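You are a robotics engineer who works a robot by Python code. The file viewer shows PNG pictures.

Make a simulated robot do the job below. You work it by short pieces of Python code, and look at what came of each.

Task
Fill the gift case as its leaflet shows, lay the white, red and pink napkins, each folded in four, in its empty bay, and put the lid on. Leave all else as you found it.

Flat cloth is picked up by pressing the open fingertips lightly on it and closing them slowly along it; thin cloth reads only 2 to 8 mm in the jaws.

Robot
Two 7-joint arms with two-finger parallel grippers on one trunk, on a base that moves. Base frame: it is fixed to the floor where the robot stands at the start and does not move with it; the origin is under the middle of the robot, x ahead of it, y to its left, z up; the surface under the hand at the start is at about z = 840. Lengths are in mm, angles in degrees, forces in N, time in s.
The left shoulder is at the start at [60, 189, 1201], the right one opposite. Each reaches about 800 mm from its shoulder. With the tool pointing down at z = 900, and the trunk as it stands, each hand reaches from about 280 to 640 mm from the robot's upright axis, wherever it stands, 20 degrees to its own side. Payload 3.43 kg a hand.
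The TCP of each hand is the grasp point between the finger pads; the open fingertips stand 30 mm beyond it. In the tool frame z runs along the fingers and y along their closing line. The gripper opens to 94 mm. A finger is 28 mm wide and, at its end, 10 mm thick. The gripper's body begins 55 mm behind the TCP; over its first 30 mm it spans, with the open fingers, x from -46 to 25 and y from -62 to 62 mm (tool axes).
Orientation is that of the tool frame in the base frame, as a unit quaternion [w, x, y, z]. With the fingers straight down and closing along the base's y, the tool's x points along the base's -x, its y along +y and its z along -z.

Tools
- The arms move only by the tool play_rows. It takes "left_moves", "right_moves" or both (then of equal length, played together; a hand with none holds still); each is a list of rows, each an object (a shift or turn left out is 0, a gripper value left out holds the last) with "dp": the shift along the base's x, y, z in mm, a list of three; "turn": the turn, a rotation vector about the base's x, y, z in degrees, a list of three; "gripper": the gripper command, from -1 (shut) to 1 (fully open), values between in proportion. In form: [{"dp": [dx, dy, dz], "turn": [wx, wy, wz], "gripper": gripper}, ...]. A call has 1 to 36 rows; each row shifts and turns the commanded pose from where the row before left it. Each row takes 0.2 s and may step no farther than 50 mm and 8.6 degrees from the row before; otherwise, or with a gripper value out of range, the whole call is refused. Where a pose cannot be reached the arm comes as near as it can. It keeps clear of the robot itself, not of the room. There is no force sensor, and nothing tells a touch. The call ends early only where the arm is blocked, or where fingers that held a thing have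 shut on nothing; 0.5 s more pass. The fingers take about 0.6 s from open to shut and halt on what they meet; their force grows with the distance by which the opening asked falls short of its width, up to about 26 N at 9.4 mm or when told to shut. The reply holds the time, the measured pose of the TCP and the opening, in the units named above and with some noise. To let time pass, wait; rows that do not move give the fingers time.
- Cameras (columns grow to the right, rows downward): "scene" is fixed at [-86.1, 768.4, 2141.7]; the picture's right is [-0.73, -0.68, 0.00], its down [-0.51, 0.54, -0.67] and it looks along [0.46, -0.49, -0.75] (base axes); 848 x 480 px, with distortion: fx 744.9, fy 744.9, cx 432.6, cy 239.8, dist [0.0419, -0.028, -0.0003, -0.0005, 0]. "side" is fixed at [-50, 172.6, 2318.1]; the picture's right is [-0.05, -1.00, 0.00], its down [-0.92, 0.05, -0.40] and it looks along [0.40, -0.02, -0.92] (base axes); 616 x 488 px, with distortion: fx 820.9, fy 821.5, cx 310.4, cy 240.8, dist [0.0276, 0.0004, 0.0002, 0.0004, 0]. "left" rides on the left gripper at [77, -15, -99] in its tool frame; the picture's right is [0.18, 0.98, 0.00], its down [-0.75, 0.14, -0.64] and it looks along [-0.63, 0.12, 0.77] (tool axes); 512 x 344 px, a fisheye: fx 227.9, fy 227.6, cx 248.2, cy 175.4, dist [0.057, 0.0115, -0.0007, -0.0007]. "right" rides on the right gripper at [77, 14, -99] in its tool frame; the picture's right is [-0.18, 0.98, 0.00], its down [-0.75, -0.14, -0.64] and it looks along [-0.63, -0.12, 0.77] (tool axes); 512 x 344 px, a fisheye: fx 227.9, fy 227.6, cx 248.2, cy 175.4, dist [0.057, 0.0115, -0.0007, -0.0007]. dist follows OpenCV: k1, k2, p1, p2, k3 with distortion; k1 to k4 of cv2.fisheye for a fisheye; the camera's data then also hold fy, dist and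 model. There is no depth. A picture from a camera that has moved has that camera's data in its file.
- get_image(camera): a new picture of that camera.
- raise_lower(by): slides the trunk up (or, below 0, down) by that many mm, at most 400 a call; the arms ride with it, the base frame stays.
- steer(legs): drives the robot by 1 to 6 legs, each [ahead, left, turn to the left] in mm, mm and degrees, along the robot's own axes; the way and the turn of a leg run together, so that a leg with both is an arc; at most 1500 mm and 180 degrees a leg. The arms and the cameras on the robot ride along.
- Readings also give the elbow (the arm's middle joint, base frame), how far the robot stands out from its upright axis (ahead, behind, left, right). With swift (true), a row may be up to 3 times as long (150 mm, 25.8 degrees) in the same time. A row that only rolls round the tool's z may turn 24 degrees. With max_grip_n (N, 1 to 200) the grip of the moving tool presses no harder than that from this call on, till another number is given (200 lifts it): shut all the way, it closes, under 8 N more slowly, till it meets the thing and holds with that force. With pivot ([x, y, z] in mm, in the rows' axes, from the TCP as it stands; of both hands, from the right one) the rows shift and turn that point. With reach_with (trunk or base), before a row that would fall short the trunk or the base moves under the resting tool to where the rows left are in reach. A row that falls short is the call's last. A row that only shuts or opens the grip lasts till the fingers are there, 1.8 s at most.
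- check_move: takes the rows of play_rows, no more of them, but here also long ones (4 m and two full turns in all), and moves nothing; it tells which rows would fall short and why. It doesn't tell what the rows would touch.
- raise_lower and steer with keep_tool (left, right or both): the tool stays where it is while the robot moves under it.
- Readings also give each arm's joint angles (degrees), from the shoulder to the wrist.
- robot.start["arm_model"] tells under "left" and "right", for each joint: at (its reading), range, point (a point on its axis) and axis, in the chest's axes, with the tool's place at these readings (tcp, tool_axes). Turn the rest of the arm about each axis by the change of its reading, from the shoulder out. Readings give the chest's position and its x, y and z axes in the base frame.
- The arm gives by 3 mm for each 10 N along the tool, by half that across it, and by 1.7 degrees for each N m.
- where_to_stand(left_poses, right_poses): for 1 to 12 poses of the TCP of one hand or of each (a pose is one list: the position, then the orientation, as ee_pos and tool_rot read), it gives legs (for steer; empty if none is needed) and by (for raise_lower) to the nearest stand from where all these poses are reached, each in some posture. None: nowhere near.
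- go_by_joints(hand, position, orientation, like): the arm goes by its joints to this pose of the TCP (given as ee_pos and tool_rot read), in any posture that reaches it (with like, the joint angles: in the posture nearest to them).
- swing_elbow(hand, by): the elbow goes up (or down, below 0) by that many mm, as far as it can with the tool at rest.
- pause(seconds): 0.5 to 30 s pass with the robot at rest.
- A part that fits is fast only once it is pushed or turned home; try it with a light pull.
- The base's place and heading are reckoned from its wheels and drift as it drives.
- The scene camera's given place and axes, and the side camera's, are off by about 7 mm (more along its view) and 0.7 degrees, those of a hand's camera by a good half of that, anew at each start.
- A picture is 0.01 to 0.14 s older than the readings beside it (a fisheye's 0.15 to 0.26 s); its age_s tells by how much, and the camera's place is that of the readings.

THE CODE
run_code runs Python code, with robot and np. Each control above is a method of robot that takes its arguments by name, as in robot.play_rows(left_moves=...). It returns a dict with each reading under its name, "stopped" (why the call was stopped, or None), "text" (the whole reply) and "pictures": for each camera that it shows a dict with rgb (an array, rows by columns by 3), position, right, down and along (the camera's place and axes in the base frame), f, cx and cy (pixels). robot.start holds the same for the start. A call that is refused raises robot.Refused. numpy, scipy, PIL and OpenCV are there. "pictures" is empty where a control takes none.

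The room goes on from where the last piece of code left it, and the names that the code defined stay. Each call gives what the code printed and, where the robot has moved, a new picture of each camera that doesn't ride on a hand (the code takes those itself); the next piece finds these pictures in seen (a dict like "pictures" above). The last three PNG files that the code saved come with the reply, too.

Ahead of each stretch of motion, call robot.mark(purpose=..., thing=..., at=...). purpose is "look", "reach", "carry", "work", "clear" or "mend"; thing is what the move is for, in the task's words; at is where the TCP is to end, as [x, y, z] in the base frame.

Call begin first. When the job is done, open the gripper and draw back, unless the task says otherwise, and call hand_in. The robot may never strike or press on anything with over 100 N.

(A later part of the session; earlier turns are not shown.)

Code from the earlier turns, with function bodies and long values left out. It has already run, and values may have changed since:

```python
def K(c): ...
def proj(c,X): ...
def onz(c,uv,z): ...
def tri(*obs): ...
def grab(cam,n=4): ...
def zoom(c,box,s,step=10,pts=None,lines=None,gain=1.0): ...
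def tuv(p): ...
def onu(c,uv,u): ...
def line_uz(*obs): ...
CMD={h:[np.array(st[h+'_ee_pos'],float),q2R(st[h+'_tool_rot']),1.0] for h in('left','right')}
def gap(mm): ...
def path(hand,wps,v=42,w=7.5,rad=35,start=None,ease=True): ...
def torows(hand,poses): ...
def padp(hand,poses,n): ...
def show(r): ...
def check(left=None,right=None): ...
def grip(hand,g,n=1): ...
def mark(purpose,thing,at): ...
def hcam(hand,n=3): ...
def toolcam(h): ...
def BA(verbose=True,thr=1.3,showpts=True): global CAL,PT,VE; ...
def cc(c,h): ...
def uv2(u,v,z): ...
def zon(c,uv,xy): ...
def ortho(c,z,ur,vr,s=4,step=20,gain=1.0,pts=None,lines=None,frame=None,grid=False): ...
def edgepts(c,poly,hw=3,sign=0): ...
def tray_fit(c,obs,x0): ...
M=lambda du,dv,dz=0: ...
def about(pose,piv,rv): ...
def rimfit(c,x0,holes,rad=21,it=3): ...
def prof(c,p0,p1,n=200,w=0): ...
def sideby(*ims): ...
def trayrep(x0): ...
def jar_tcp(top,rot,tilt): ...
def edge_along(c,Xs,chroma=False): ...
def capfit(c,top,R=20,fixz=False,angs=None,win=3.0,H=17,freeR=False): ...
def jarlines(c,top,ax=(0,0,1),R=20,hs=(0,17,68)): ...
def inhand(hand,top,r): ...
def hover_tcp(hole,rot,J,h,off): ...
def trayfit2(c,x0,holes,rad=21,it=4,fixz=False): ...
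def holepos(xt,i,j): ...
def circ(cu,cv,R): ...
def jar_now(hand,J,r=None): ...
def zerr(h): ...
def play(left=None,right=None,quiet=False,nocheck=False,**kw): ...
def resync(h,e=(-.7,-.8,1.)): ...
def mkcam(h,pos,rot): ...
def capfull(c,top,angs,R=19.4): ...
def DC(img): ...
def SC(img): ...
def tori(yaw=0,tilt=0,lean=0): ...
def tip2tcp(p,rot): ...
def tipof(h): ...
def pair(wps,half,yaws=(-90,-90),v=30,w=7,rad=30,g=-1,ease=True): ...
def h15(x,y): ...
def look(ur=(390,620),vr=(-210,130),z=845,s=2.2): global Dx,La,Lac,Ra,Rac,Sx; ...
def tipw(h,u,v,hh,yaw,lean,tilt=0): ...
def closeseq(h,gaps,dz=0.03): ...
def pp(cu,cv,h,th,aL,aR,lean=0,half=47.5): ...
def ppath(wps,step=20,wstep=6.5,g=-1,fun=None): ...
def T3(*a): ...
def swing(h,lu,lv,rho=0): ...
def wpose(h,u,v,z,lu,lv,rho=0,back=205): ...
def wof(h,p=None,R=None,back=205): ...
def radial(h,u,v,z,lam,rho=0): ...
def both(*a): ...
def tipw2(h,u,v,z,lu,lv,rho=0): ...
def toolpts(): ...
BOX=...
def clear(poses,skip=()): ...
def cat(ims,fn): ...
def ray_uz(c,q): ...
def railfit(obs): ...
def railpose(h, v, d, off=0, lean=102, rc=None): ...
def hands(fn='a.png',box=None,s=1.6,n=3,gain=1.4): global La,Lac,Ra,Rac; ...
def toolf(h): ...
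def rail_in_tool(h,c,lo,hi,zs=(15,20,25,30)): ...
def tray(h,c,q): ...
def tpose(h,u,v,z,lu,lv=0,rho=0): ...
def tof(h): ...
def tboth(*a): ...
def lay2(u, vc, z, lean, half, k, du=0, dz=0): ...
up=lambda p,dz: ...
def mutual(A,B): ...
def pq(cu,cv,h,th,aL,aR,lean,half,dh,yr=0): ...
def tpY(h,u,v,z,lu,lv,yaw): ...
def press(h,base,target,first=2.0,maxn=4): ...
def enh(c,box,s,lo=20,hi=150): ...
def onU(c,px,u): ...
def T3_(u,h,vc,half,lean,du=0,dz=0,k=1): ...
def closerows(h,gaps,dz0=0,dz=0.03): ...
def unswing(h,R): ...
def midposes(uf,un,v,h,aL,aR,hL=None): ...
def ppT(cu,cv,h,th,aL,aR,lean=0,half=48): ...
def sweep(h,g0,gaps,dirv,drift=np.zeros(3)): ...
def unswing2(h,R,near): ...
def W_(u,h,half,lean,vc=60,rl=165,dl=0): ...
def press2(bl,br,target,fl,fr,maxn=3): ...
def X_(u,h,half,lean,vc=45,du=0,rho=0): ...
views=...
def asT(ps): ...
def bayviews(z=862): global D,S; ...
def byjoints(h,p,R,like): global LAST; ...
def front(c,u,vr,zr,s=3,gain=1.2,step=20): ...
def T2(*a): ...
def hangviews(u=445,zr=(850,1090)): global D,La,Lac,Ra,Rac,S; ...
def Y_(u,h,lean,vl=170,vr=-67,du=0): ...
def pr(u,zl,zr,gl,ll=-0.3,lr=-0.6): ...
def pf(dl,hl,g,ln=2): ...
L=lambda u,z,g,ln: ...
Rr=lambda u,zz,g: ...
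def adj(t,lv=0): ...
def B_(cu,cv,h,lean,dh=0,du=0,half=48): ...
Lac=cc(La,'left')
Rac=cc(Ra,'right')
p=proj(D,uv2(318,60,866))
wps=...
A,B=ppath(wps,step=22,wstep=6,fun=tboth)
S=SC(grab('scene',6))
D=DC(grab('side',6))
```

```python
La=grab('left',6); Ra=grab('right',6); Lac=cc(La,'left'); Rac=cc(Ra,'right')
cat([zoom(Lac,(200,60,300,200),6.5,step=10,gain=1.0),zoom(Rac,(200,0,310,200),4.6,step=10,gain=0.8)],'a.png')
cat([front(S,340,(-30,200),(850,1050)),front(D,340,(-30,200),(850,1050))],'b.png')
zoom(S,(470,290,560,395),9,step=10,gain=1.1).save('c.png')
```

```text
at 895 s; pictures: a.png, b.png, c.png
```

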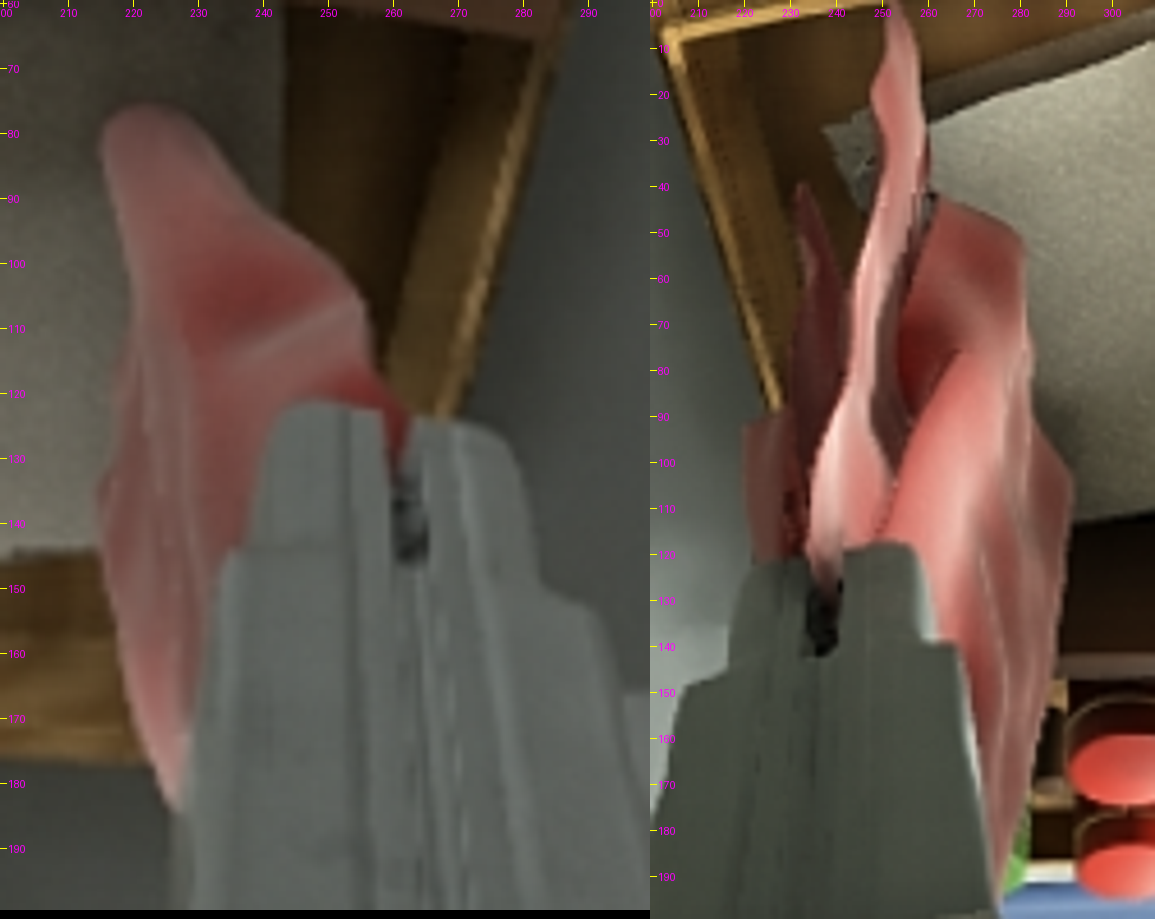

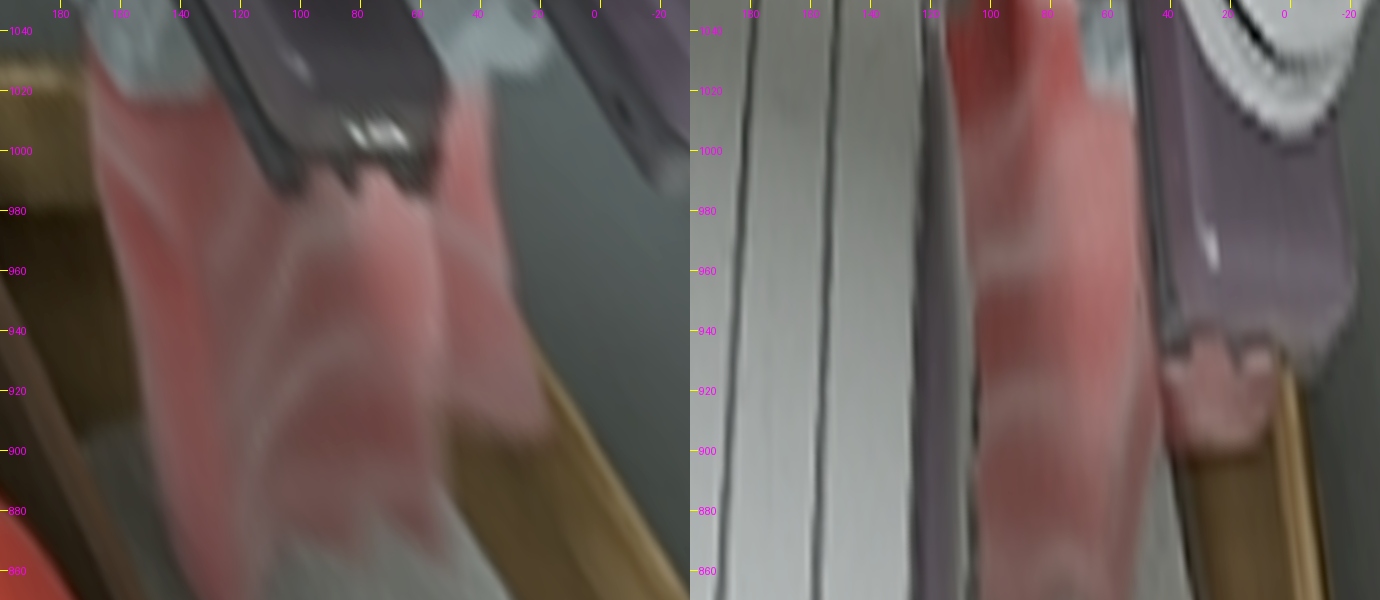

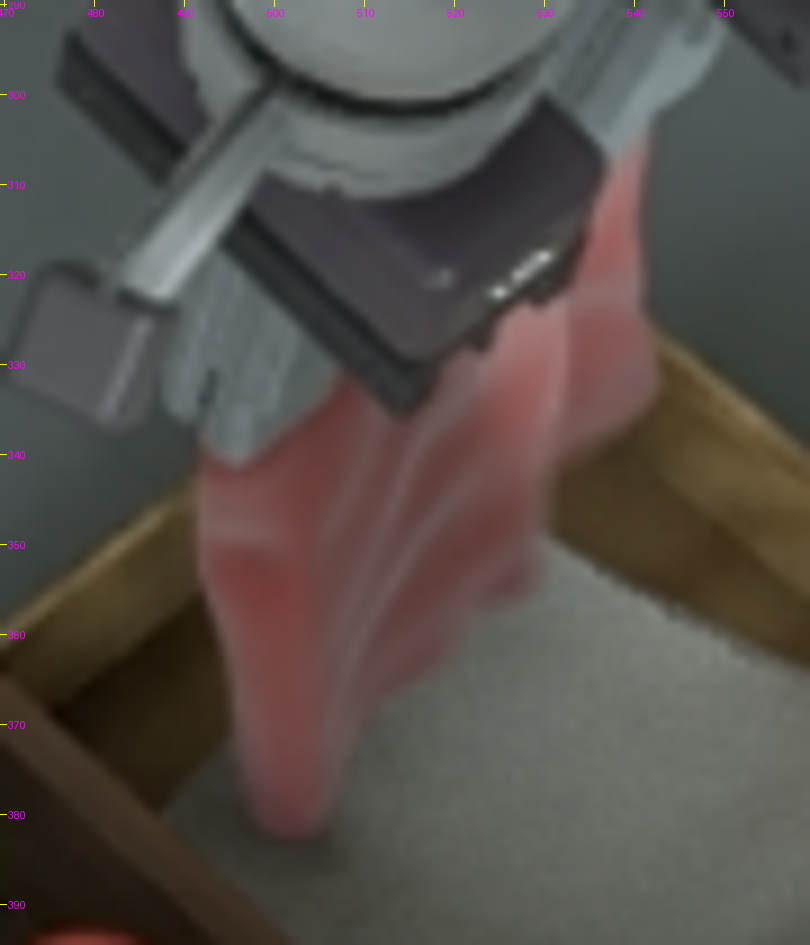

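```python
def T_(nm,*o):
    X,r=tri(*o); print(nm,np.round(tuv(X),1),np.round(r,1)); return X
X=T_('near left',(Lac,(222,78)),(S,(502,381)))
print(proj(Rac,X),proj(D,X))
X=T_('near lower-layer corner',(Rac,(254,-3)),(S,(543,333)))
X=T_('near upper-layer corner',(Rac,(262,43)),(S,(529,355)))
X=T_('near upper-layer corner2',(Rac,(280,52)),(S,(529,355)))
for u in (335,345,355,365): print(u,np.round(tuv(onU(Rac,(232,39),u))),np.round(tuv(onU(Rac,(220,92),u))),np.round(tuv(onU(Lac,(256,107),u))))
print(tuv(Lac['position']),tuv(Rac['position']))
for z in (880,900,920,940,960,980,1000): print(z,np.round(tuv(onz(Rac,(232,39),z))),np.round(tuv(onz(Rac,(220,92),z))),np.round(tuv(onz(Lac,(256,107),z))),np.round(tuv(onz(D,(374,316),z))))
zoom(D,(340,295,430,375),11,step=10,gain=1.1).save('c.png')
```

```text
near left [334.1 136.4 864.8] [0.5 0.5]
[276.8  98. ] [342.3 357.2]
near lower-layer corner [345.2   0.8 883.1] [4.4 4.4]
near upper-layer corner [340.5  54.1 868. ] [2.1 2.1]
near upper-layer corner2 [327.   62.3 885.5] [4.5 4.5]
335 [ 335.   18. 1031.] [ 334.   23. 1063.] [ 316.  215. 1057.]
345 [343.  33. 991.] [ 343.   41. 1037.] [ 328.  200. 1020.]
355 [352.  48. 951.] [ 351.   59. 1010.] [339. 185. 983.]
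365 [361.  64. 910.] [359.  76. 984.] [351. 170. 946.]
[ 308.1  228.6 1155.7] [ 311.9  -46.2 1124.5]
880 [373.  41. 880.] [404. 109. 880.] [383. 107. 880.] [409.  80. 880.]
900 [368.  34. 900.] [397.  96. 900.] [378. 116. 900.] [402.  82. 900.]
920 [363.  27. 920.] [389.  83. 920.] [372. 125. 920.] [395.  83. 920.]
940 [358.  20. 940.] [382.  71. 940.] [367. 134. 940.] [389.  84. 940.]
960 [353.  12. 960.] [374.  58. 960.] [361. 142. 960.] [382.  85. 960.]
980 [348.   5. 980.] [367.  45. 980.] [356. 151. 980.] [376.  86. 980.]
1000 [ 343.   -2. 1000.] [ 359.   33. 1000.] [ 350.  160. 1000.] [ 369.   88. 1000.]
at 895 s; pictures: c.png
```

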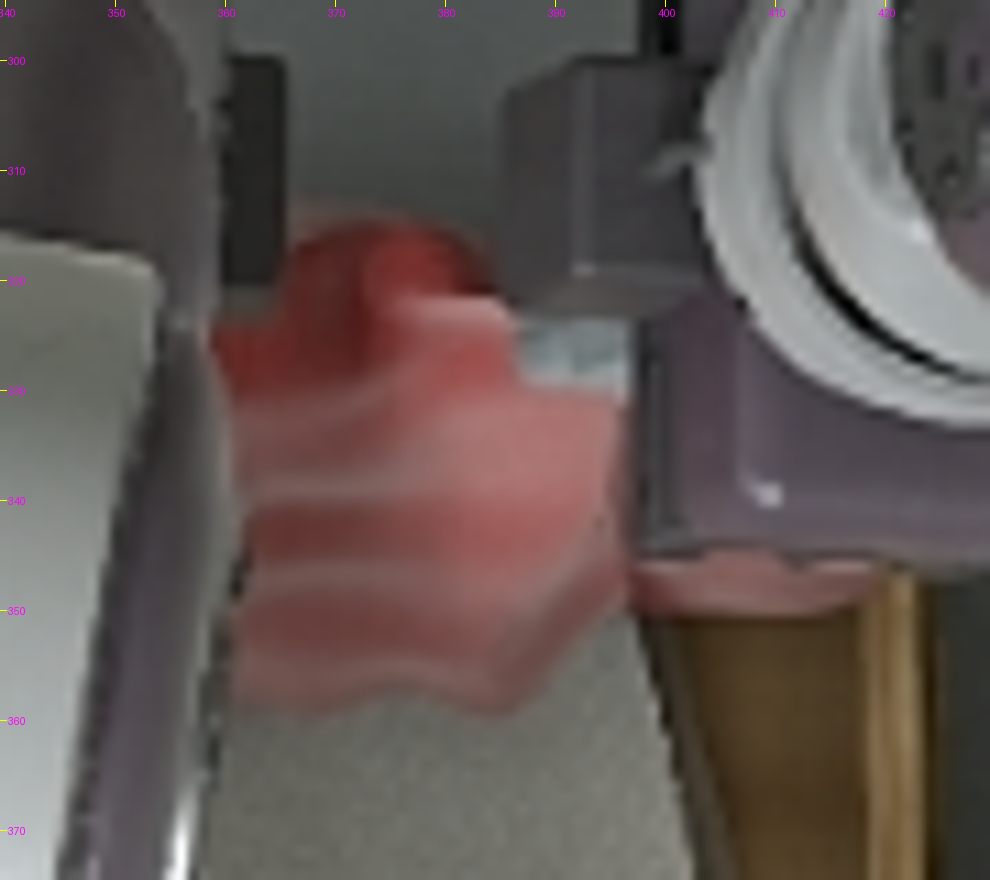

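```python
print([ (j['range']) for j in robot.start['arm_model']['left']['joints']] if 'joints' in robot.start['arm_model']['left'] else robot.start['arm_model']['left'])
print(BOX)
for name,wps in dict(near=[B_(345,102,185,9,9,-2,49),B_(300,102,270,0,0,0,49),B_(240,102,270,-3,0,0,49),B_(370,102,140,5,0,0,49),B_(245,102,25,0,0,0,49)],
   far=[B_(345,102,185,9,9,-2,49),B_(385,102,270,12,0,0,49),B_(250,102,135,0,0,0,49),B_(375,102,25,3,0,0,49)],
   lay=[B_(345,102,185,9,9,-2,49),B_(380,90,228,12,9,-2,49),B_(440,70,200,14,9,-2,49),B_(475,65,135,14,9,-2,49),B_(540,65,70,15,5,-2,49),B_(585,65,14,12,0,0,49)]).items():
    A,B=ppath(wps,step=28,wstep=6,fun=tboth)
    print(name,len(A),check(A,B),min(mutual(A,B)),clear(A),clear(B))
```

```text
{'at': [33.84, 25.07, 19.1, 104.44, 0.14, 30.91, -34.13], 'range': [[-129.0, 129.0], [-18.0, 155.0], [-26.0, 95.0], [2.0, 147.0], [-164.0, 164.0], [-115.0, 55.0], [-172.0, 172.0]], 'point': [[58.3, 187.6, -99.3], [58.1, 187.5, 0.7], [113.8, 224.8, 144.6], [226.2, 300.1, 234.6], [288.3, 341.8, 178.9], [368.1, 395.3, 22.1], [368.8, 395.6, -47.9]], 'axis': [[-0.0016, -0.0011, 1.0], [-0.5569, 0.8306, 0.0001], [-0.5569, 0.8306, 0.0001], [-0.5569, 0.8306, 0.0001], [-0.4339, -0.291, 0.8527], [-0.5586, 0.8294, -0.0012], [-0.0091, -0.0047, 0.9999]], 'slides': [False, False, False, False, False, False, False], 'tcp': [370.0, 396.2, -182.9], 'tool_axes': [[-1.0, 0.0029, -0.0091], [0.0029, 1.0, 0.0047], [0.0091, 0.0047, -0.9999]]}
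{'shelf': ((548, 776), (-345, 400), (1228, 1243)), 'leaflet': ((548, 776), (-5, 395), (1243, 1560)), 'wshelf': ((465, 800), (400, 900), (1245, 1275)), 'wall': ((-200, 800), (-900, -341), (0, 3000)), 'case': ((207, 407), (-10, 328), (840, 893)), 'jars': ((225, 390), (178, 310), (840, 916)), 'table': ((180, 776), (-345, 395), (700, 840))}
near 22 every row is in reach 25 {'shelf': (150, 13), 'leaflet': (151, 13), 'wshelf': (189, 1), 'wall': (446, 0), 'case': (0, 19), 'jars': (12, 20), 'table': (28, 21)} {'shelf': (152, 13), 'leaflet': (154, 13), 'wshelf': (334, 2), 'wall': (271, 0), 'case': (0, 19), 'jars': (105, 21), 'table': (22, 21)}
far 19 right hand would fall short: row 2, 3, 4 (row 2: joint 5 at its end (1 is at the shoulder); short by 3.0 mm and 0.0 degrees; another posture of the arm reaches the last pose; with reach_with the robot looks for a place from which the rows are in reach) 25 {'shelf': (122, 3), 'leaflet': (125, 3), 'wshelf': (169, 3), 'wall': (446, 0), 'case': (0, 16), 'jars': (12, 17), 'table': (27, 18)} {'shelf': (124, 3), 'leaflet': (127, 3), 'wshelf': (322, 3), 'wall': (271, 0), 'case': (0, 16), 'jars': (104, 18), 'table': (21, 18)}
lay 16 every row is in reach 25 {'shelf': (47, 11), 'leaflet': (58, 11), 'wshelf': (185, 3), 'wall': (409, 8), 'case': (91, 9), 'jars': (101, 8), 'table': (13, 15)} {'shelf': (57, 11), 'leaflet': (73, 11), 'wshelf': (341, 1), 'wall': (234, 7), 'case': (81, 8), 'jars': (158, 0), 'table': (6, 15)}
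at 895 s; pictures: scene, side
```

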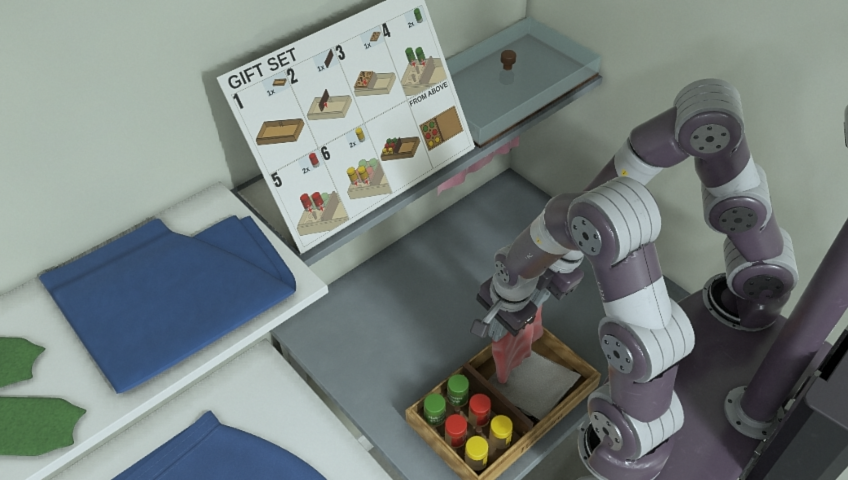

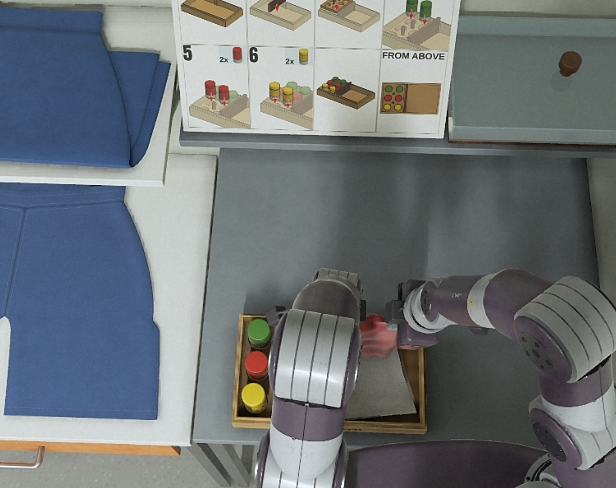

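```python
wps=[B_(345,102,185,9,9,-2,49),B_(372,92,224,11,18,0,49),B_(430,78,224,15,20,0,49),B_(460,70,160,15,20,0,49),B_(520,68,100,16,14,6,49),B_(568,68,50,15,8,11,49),B_(594,68,19,13,0,16,49)]
A,B=ppath(wps,step=24,wstep=6,fun=tboth)
print(len(A),check(A,B),min(mutual(A,B)),clear(A),clear(B))
print(np.round(wps[-1],1))
```

```text
20 every row is in reach 26 {'shelf': (38, 14), 'leaflet': (48, 14), 'wshelf': (181, 4), 'wall': (412, 12), 'case': (103, 11), 'jars': (108, 10), 'table': (17, 19)} {'shelf': (59, 14), 'leaflet': (74, 14), 'wshelf': (343, 2), 'wall': (237, 11), 'case': (83, 10), 'jars': (155, 0), 'table': (11, 19)}
[603.  117.  862.5  13.   -1.   -0.1 585.   23.  859.   12.8  13.6   1.5]
at 895 s; pictures: scene, side
```

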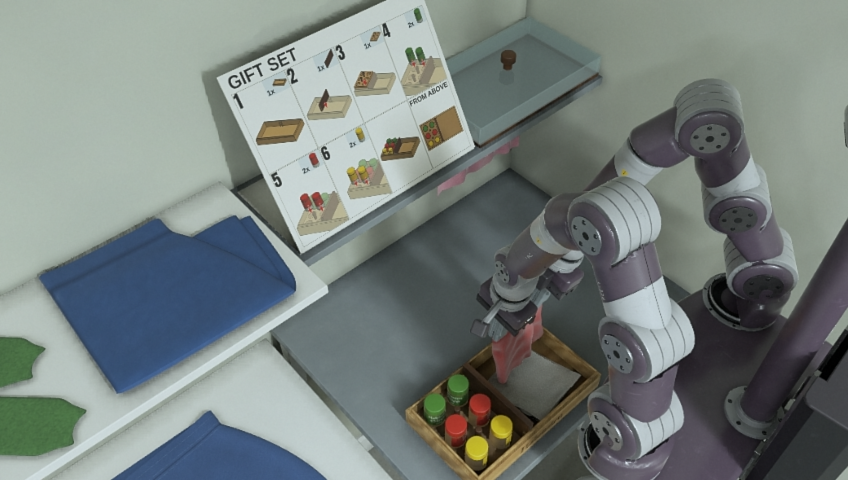

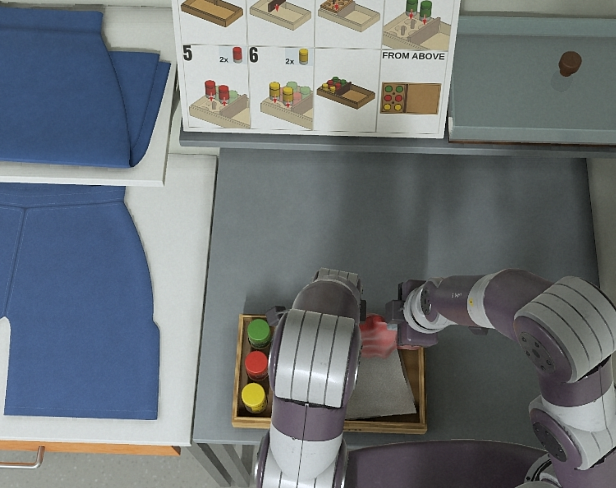

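```python
mark('mend','red napkin',B[-1][0])
r=play(A,B)
views((400,640),(-50,190),845)
```

```text
left [605.4  61.7 893.5] err [ 0.8 -0.2  1.8] [ 0.2  0.1 -0.1] gap 1.4 J [-13.5, 67.4, 5.3, 66.5, -2.0, 27.7, -80.3] elb [360.0, 117.2, 1276.9]
right [576.7 -39.  887.9] err [-0.7 -1.5  0.5] [-0.3 -0.1  0. ] gap 2.9 J [-13.0, 72.6, -12.0, 88.2, -149.4, -16.8, 78.4] elb [359.0, -120.1, 1298.0]
t 899.9 chest [3.1, 0.0, 1201.9] stopped None
at 900 s; pictures: scene, side, a.png, b.png, c.png
```

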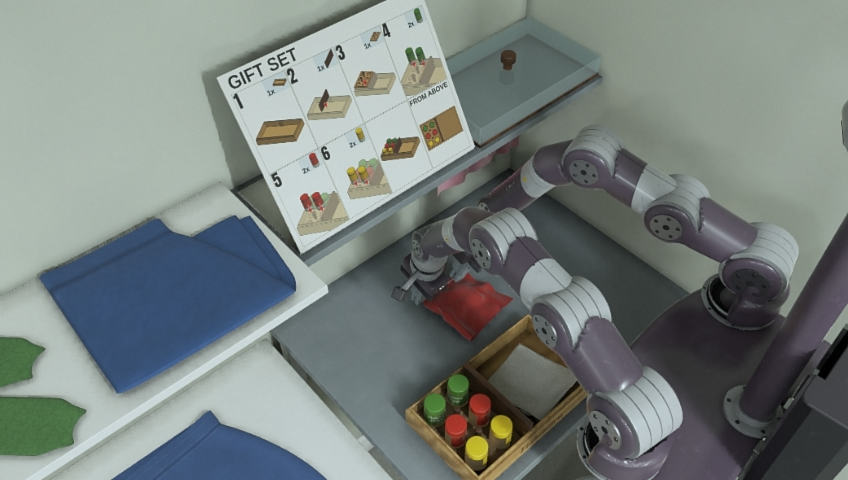

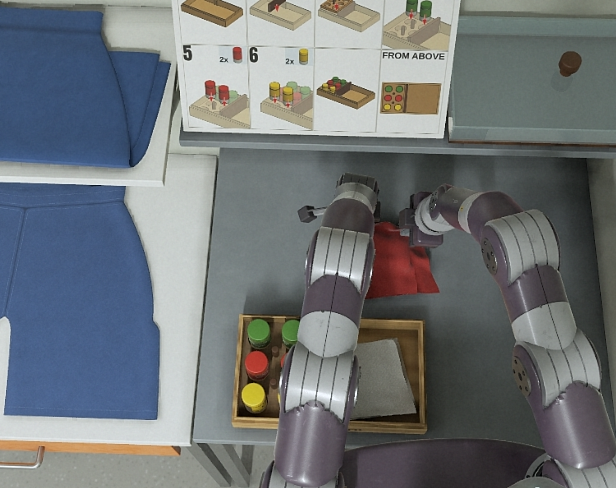

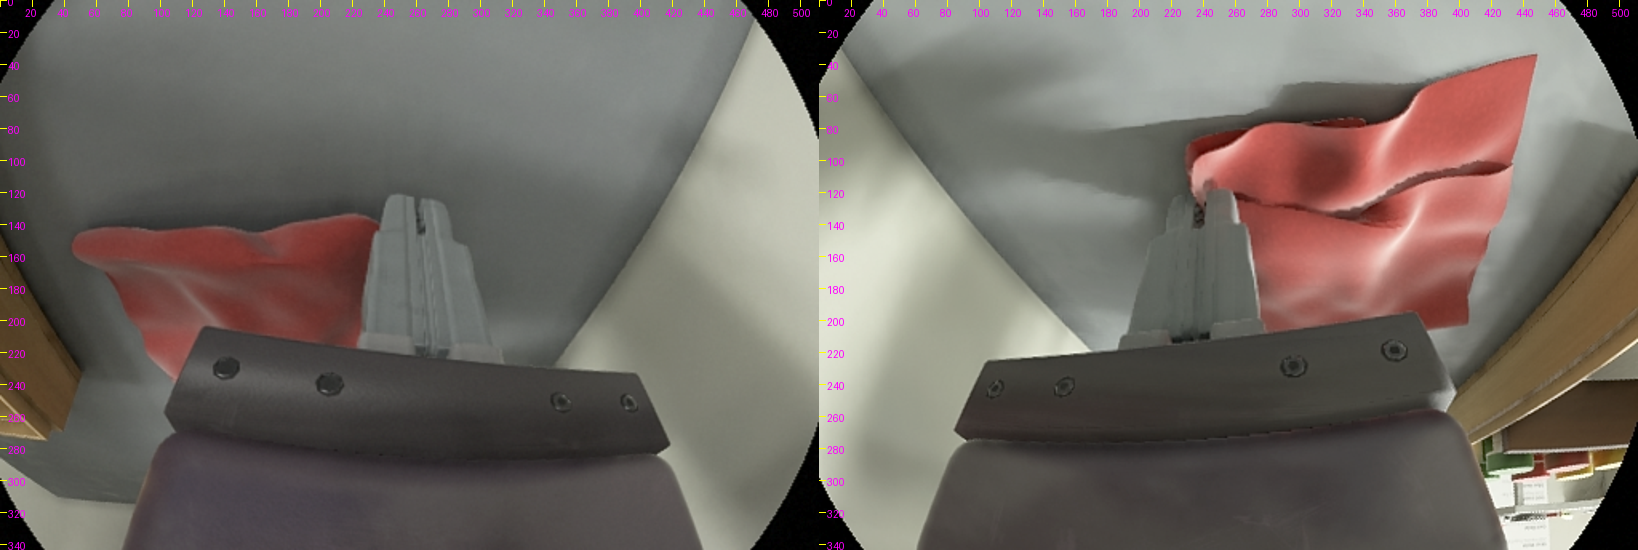

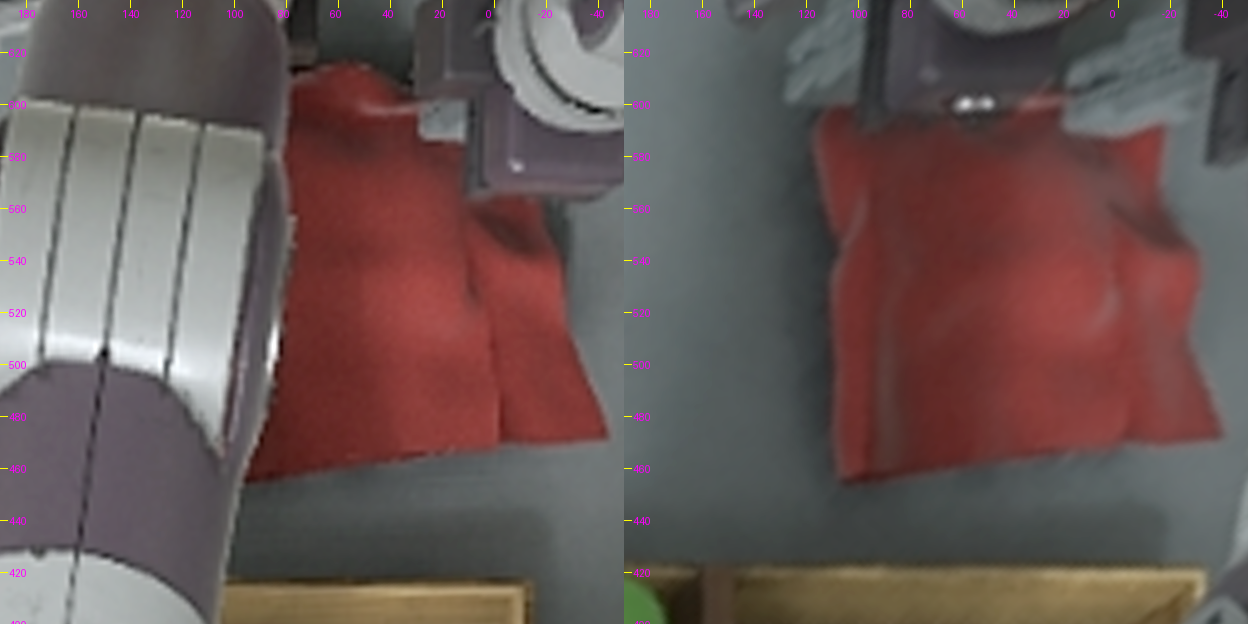

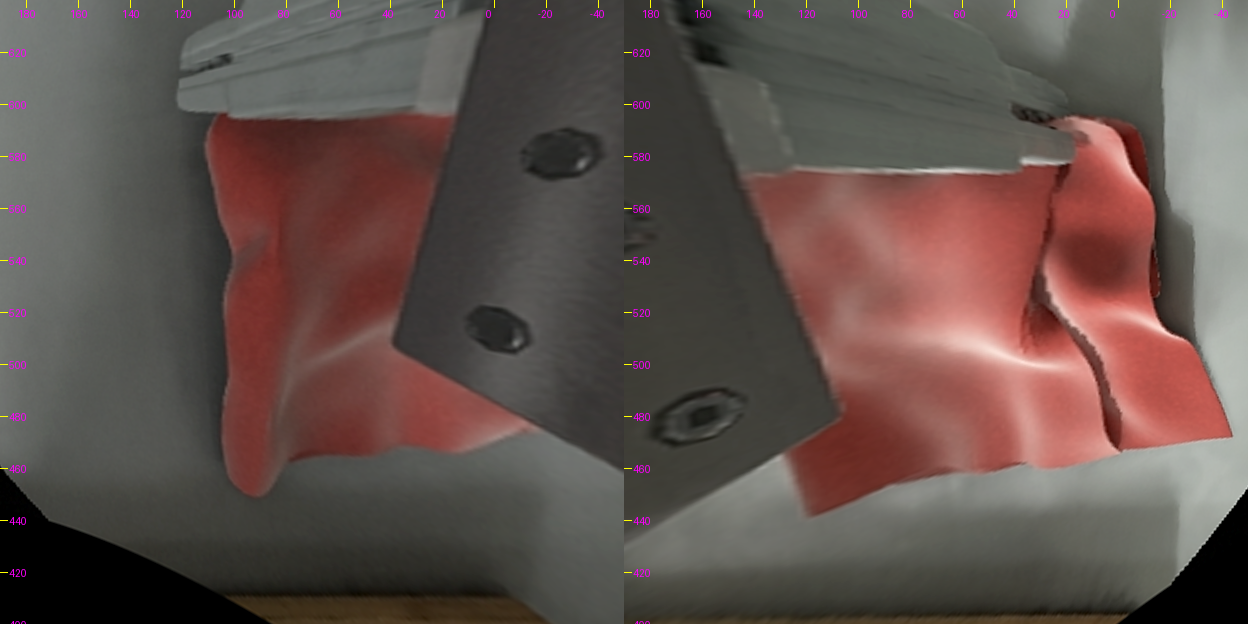

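```python
La=grab('left',8); Ra=grab('right',8); Lac=cc(La,'left'); Rac=cc(Ra,'right')
zoom(Rac,(310,20,460,215),5.4,step=10,gain=0.9).save('a.png')
zoom(Lac,(35,125,245,240),7,step=10,gain=1.2).save('b.png')
cat([enh(S,(415,265,520,345),8,20,150),enh(D,(365,225,450,305),8,20,150)],'c.png')
print(tuv(Lac['position']),tuv(Rac['position']))
```

```text
[556.9 194.4 981.9] [544.1 -81.1 960.6]
at 900 s; pictures: a.png, b.png, c.png
```

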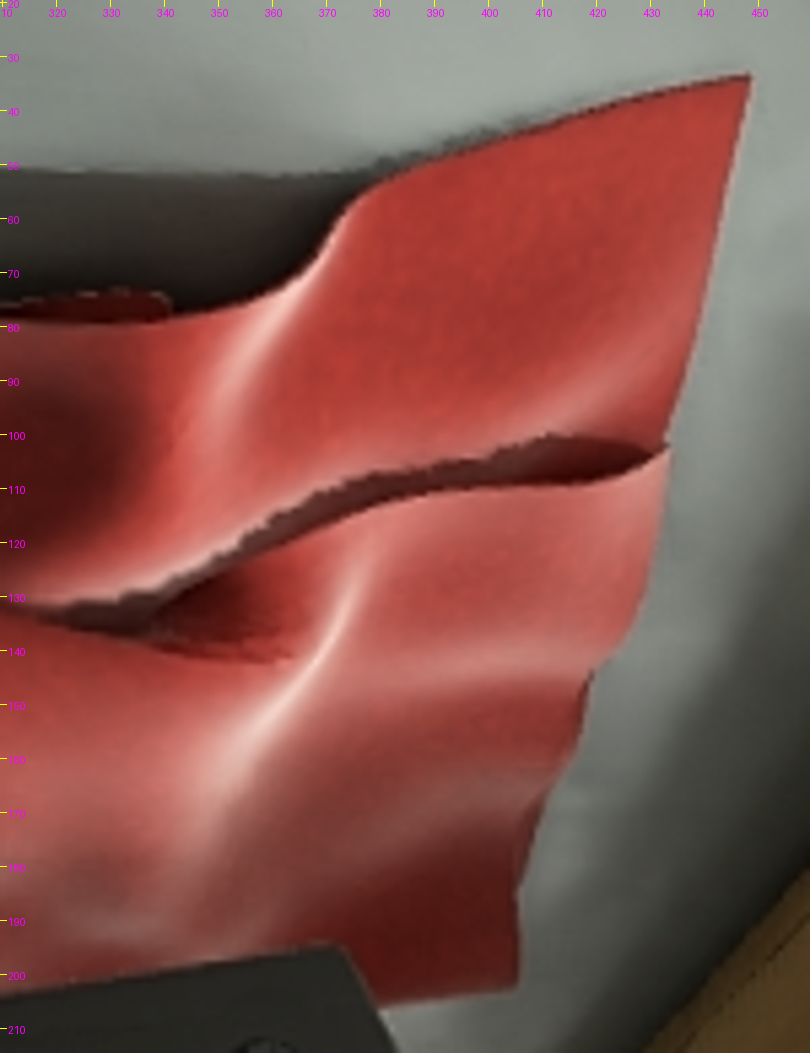

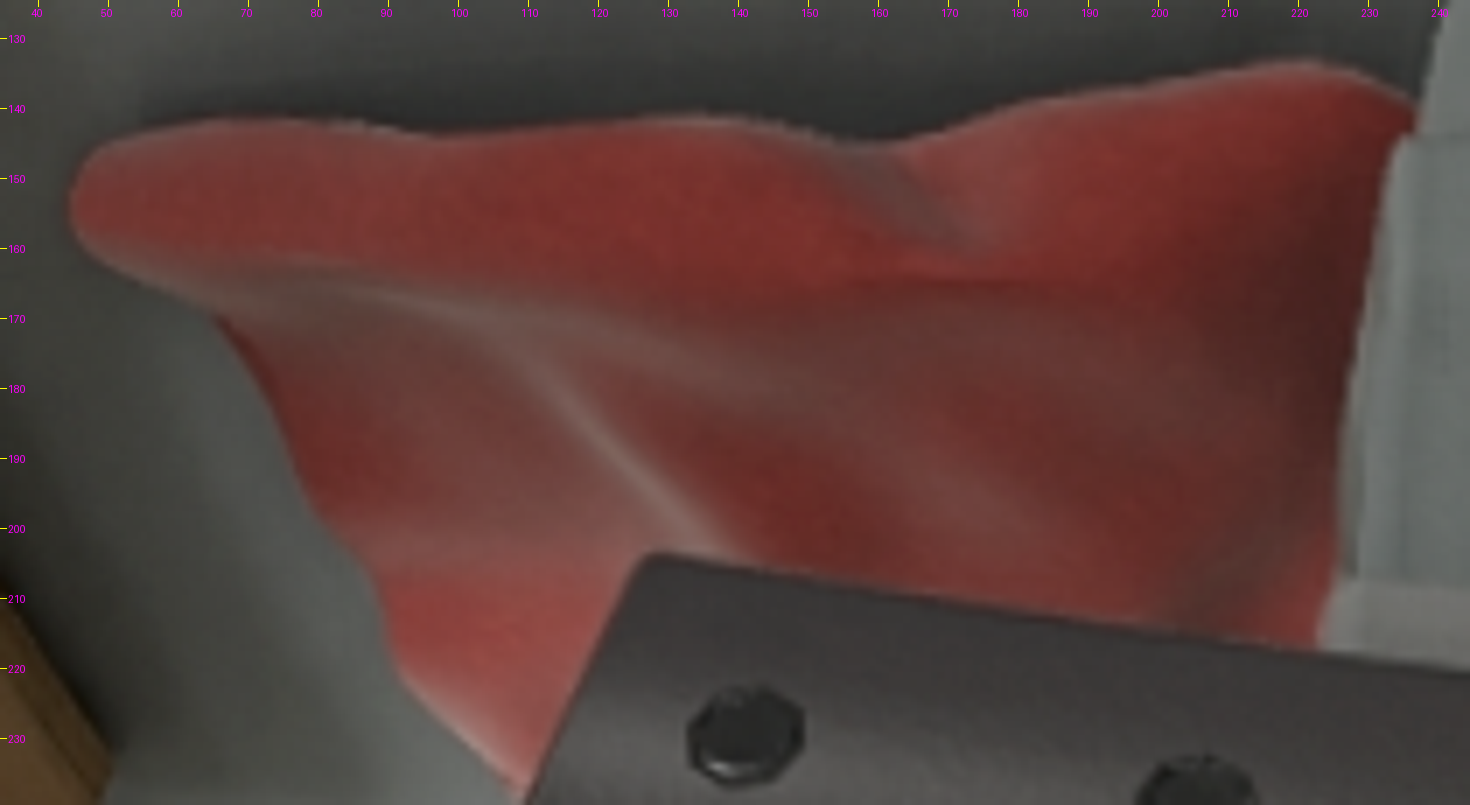

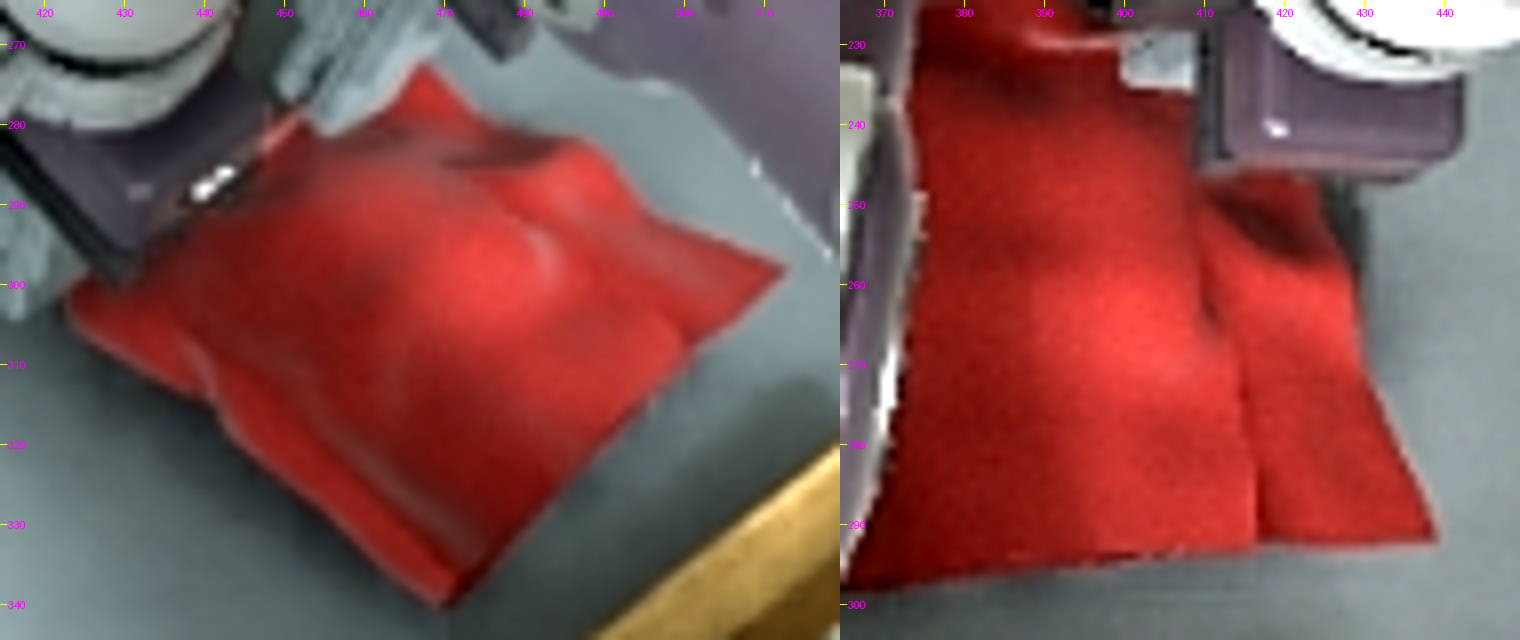

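```python
cur=tuple(tof('left'))+tuple(tof('right'))
w=[wps[-1],(585,120,900,15,-2,0, 566,18,896,16,13.5,0),(525,160,925,10,-2,0, 535,5,925,16,13.5,0),(475,190,915,2,0,0, 515,0,935,14,13.5,0)]
A,B=ppath(w,step=30,wstep=6,g=gap(20),fun=tboth)
A=[(CMD['left'][0],CMD['left'][1],gap(16))]+A; B=[(CMD['right'][0],CMD['right'][1],gap(16))]+B
print(len(A),check(A,B),min(mutual(A,B)),clear(A),clear(B))
```

```text
9 every row is in reach 32 {'shelf': (32, 4), 'leaflet': (45, 5), 'wshelf': (171, 8), 'wall': (412, 0), 'case': (51, 8), 'jars': (63, 8), 'table': (17, 0)} {'shelf': (52, 4), 'leaflet': (70, 4), 'wshelf': (407, 2), 'wall': (213, 8), 'case': (93, 8), 'jars': (170, 2), 'table': (11, 0)}
at 900 s; pictures: scene, side
```

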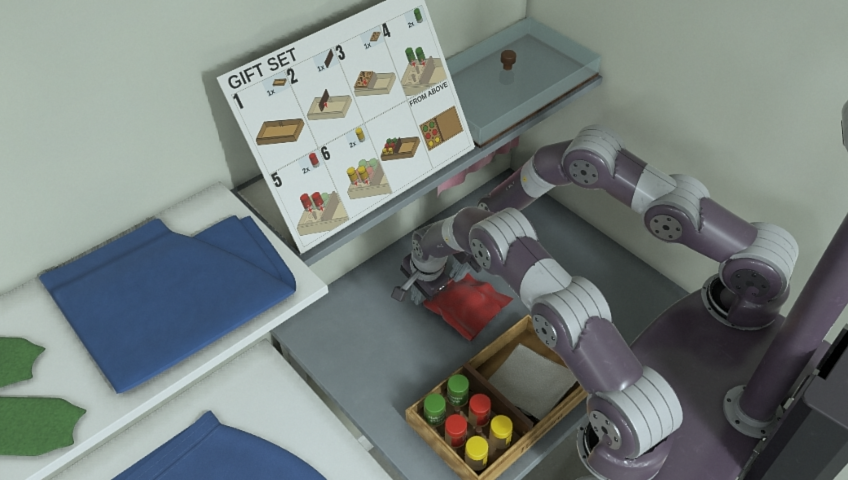

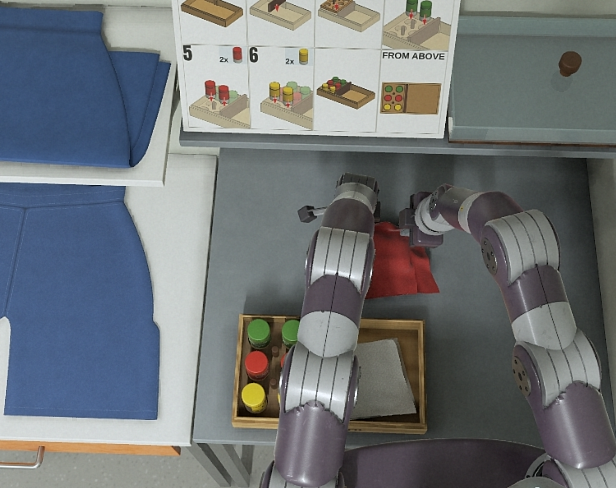

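```python
mark('clear','red napkin',B[-1][0])
r=play(A,B)
views((420,640),(-70,150),845)
for rho in (-90,90):
    p,R=tpose('right',486,12,905,0,0,rho)
    t=robot.check_move(right_moves=torows('right',[(p,R,gap(40))]))['text']; print(rho,t[:300])
```

```text
left [490.1 145.6 946.9] err [0.6 0.2 1.9] [ 0.  -0.2 -0.1] gap 20.3 J [-5.8, 43.7, 13.5, 94.1, -0.1, 26.4, -89.5] elb [321.0, 162.1, 1374.0]
right [504.8 -54.4 963.7] err [-0.2 -0.6  0.4] [ 0.1 -0.1 -0.2] gap 19.8 J [-13.3, 50.9, -6.8, 112.2, -124.0, -9.9, 54.4] elb [311.8, -129.0, 1391.9]
t 902.4 chest [2.5, 0.2, 1201.7] stopped None
-90 right hand would fall short: row 1 (row 1: joint 5 at its end (1 is at the shoulder); short by 29.0 mm and 66.0 degrees; another posture of the arm reaches the last pose; with reach_with the robot looks for a place from which the rows are in reach)
90 right hand would fall short: row 1 (row 1: joint 5 at its end (1 is at the shoulder); short by 15.0 mm and 34.0 degrees; another posture of the arm reaches the last pose; with reach_with the robot looks for a place from which the rows are in reach)
at 902 s; pictures: scene, side, a.png, b.png, c.png
```

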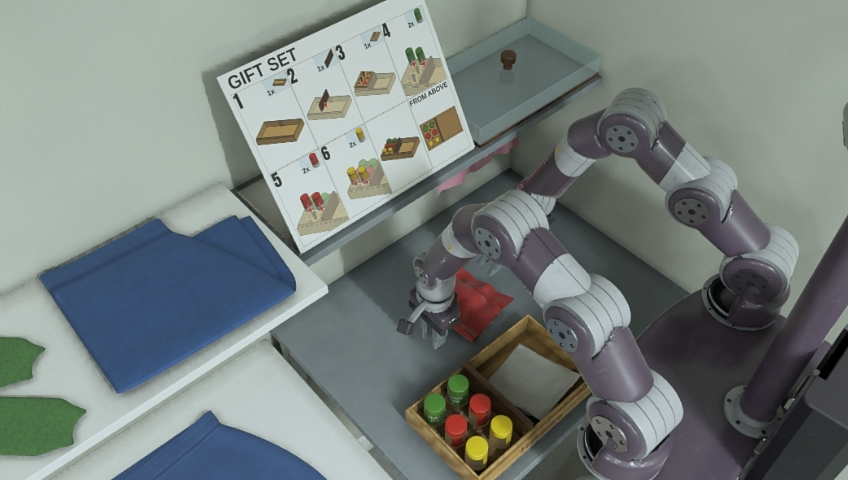

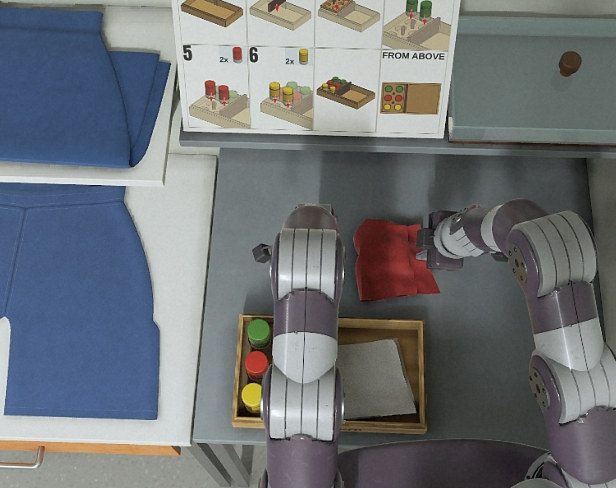

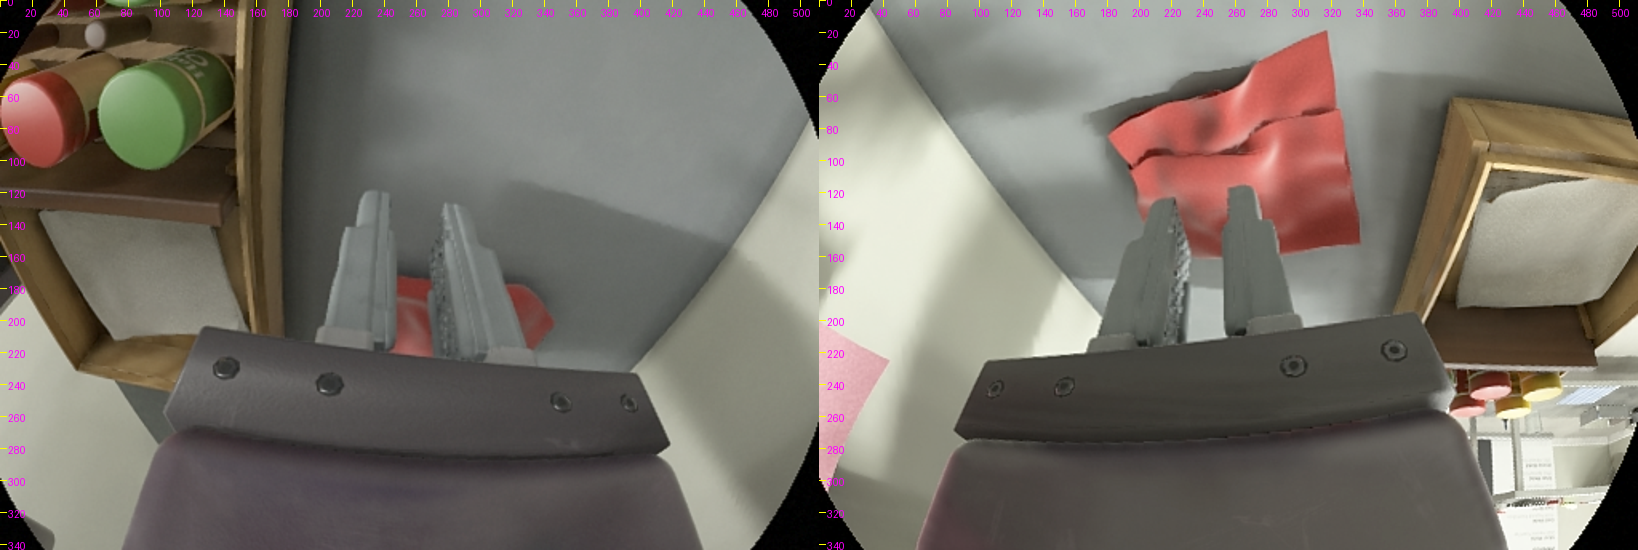

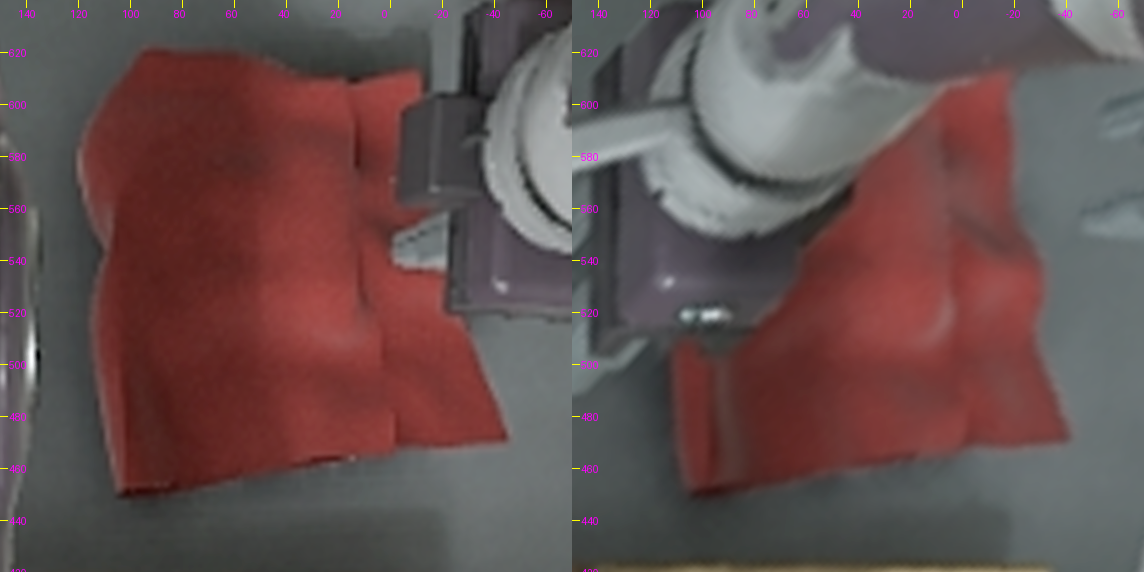

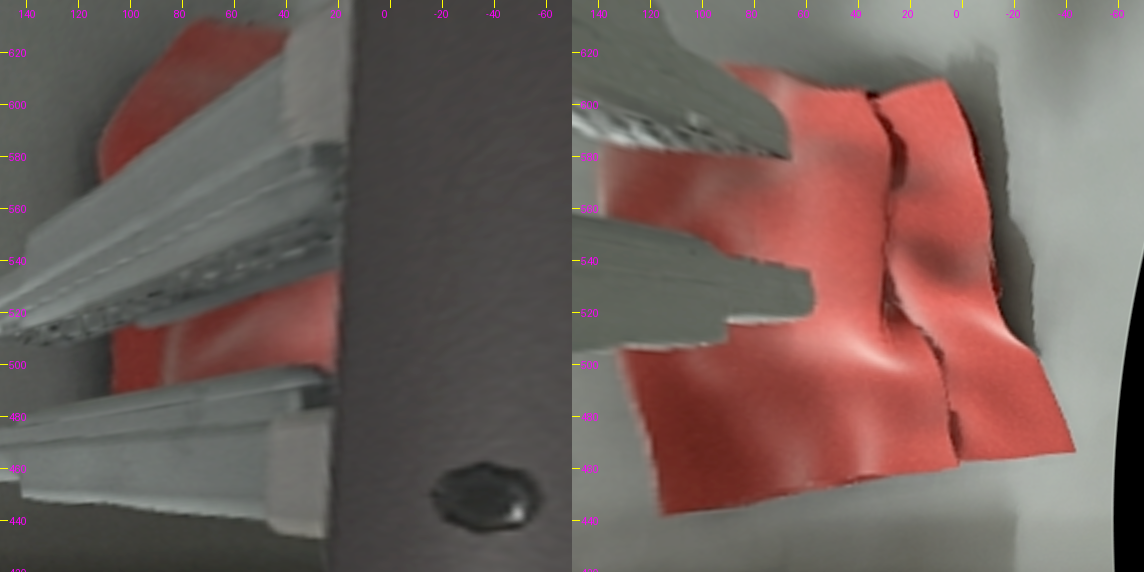

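```python
p,R=tpose('right',482,16,905,0,0,-90)
mark('reach','red napkin',p)
r=byjoints('right',p,R,[-12,50,-5,105,0,20,17])
Ra=grab('right',8); Rac=cc(Ra,'right')
ortho(Rac,845,(435,555),(-60,120),s=7,gain=0.9,step=10).save('a.png')
zoom(Rac,(0,0,512,344),2,step=20).save('b.png')
print(zerr('right'))
```

```text
left [490.6 145.7 946.8] err [1.1 0.3 1.8] [ 0.  -0.2 -0.1] gap 20.3 J [-5.9, 43.7, 13.5, 94.1, -0.2, 26.4, -89.4] elb [321.0, 162.1, 1374.0]
right [481.6 -28.4 935.3] err [0.2 0.2 0.3] [ 0.   0.  -0.1] gap 19.8 J [-20.9, 60.6, -11.3, 100.2, 0.0, 30.3, 26.3] elb [322.9, -88.8, 1357.1]
t 905.0 chest [2.7, 0.5, 1201.7] stopped None
0.2999999999999545
at 905 s; pictures: scene, side, a.png, b.png
```

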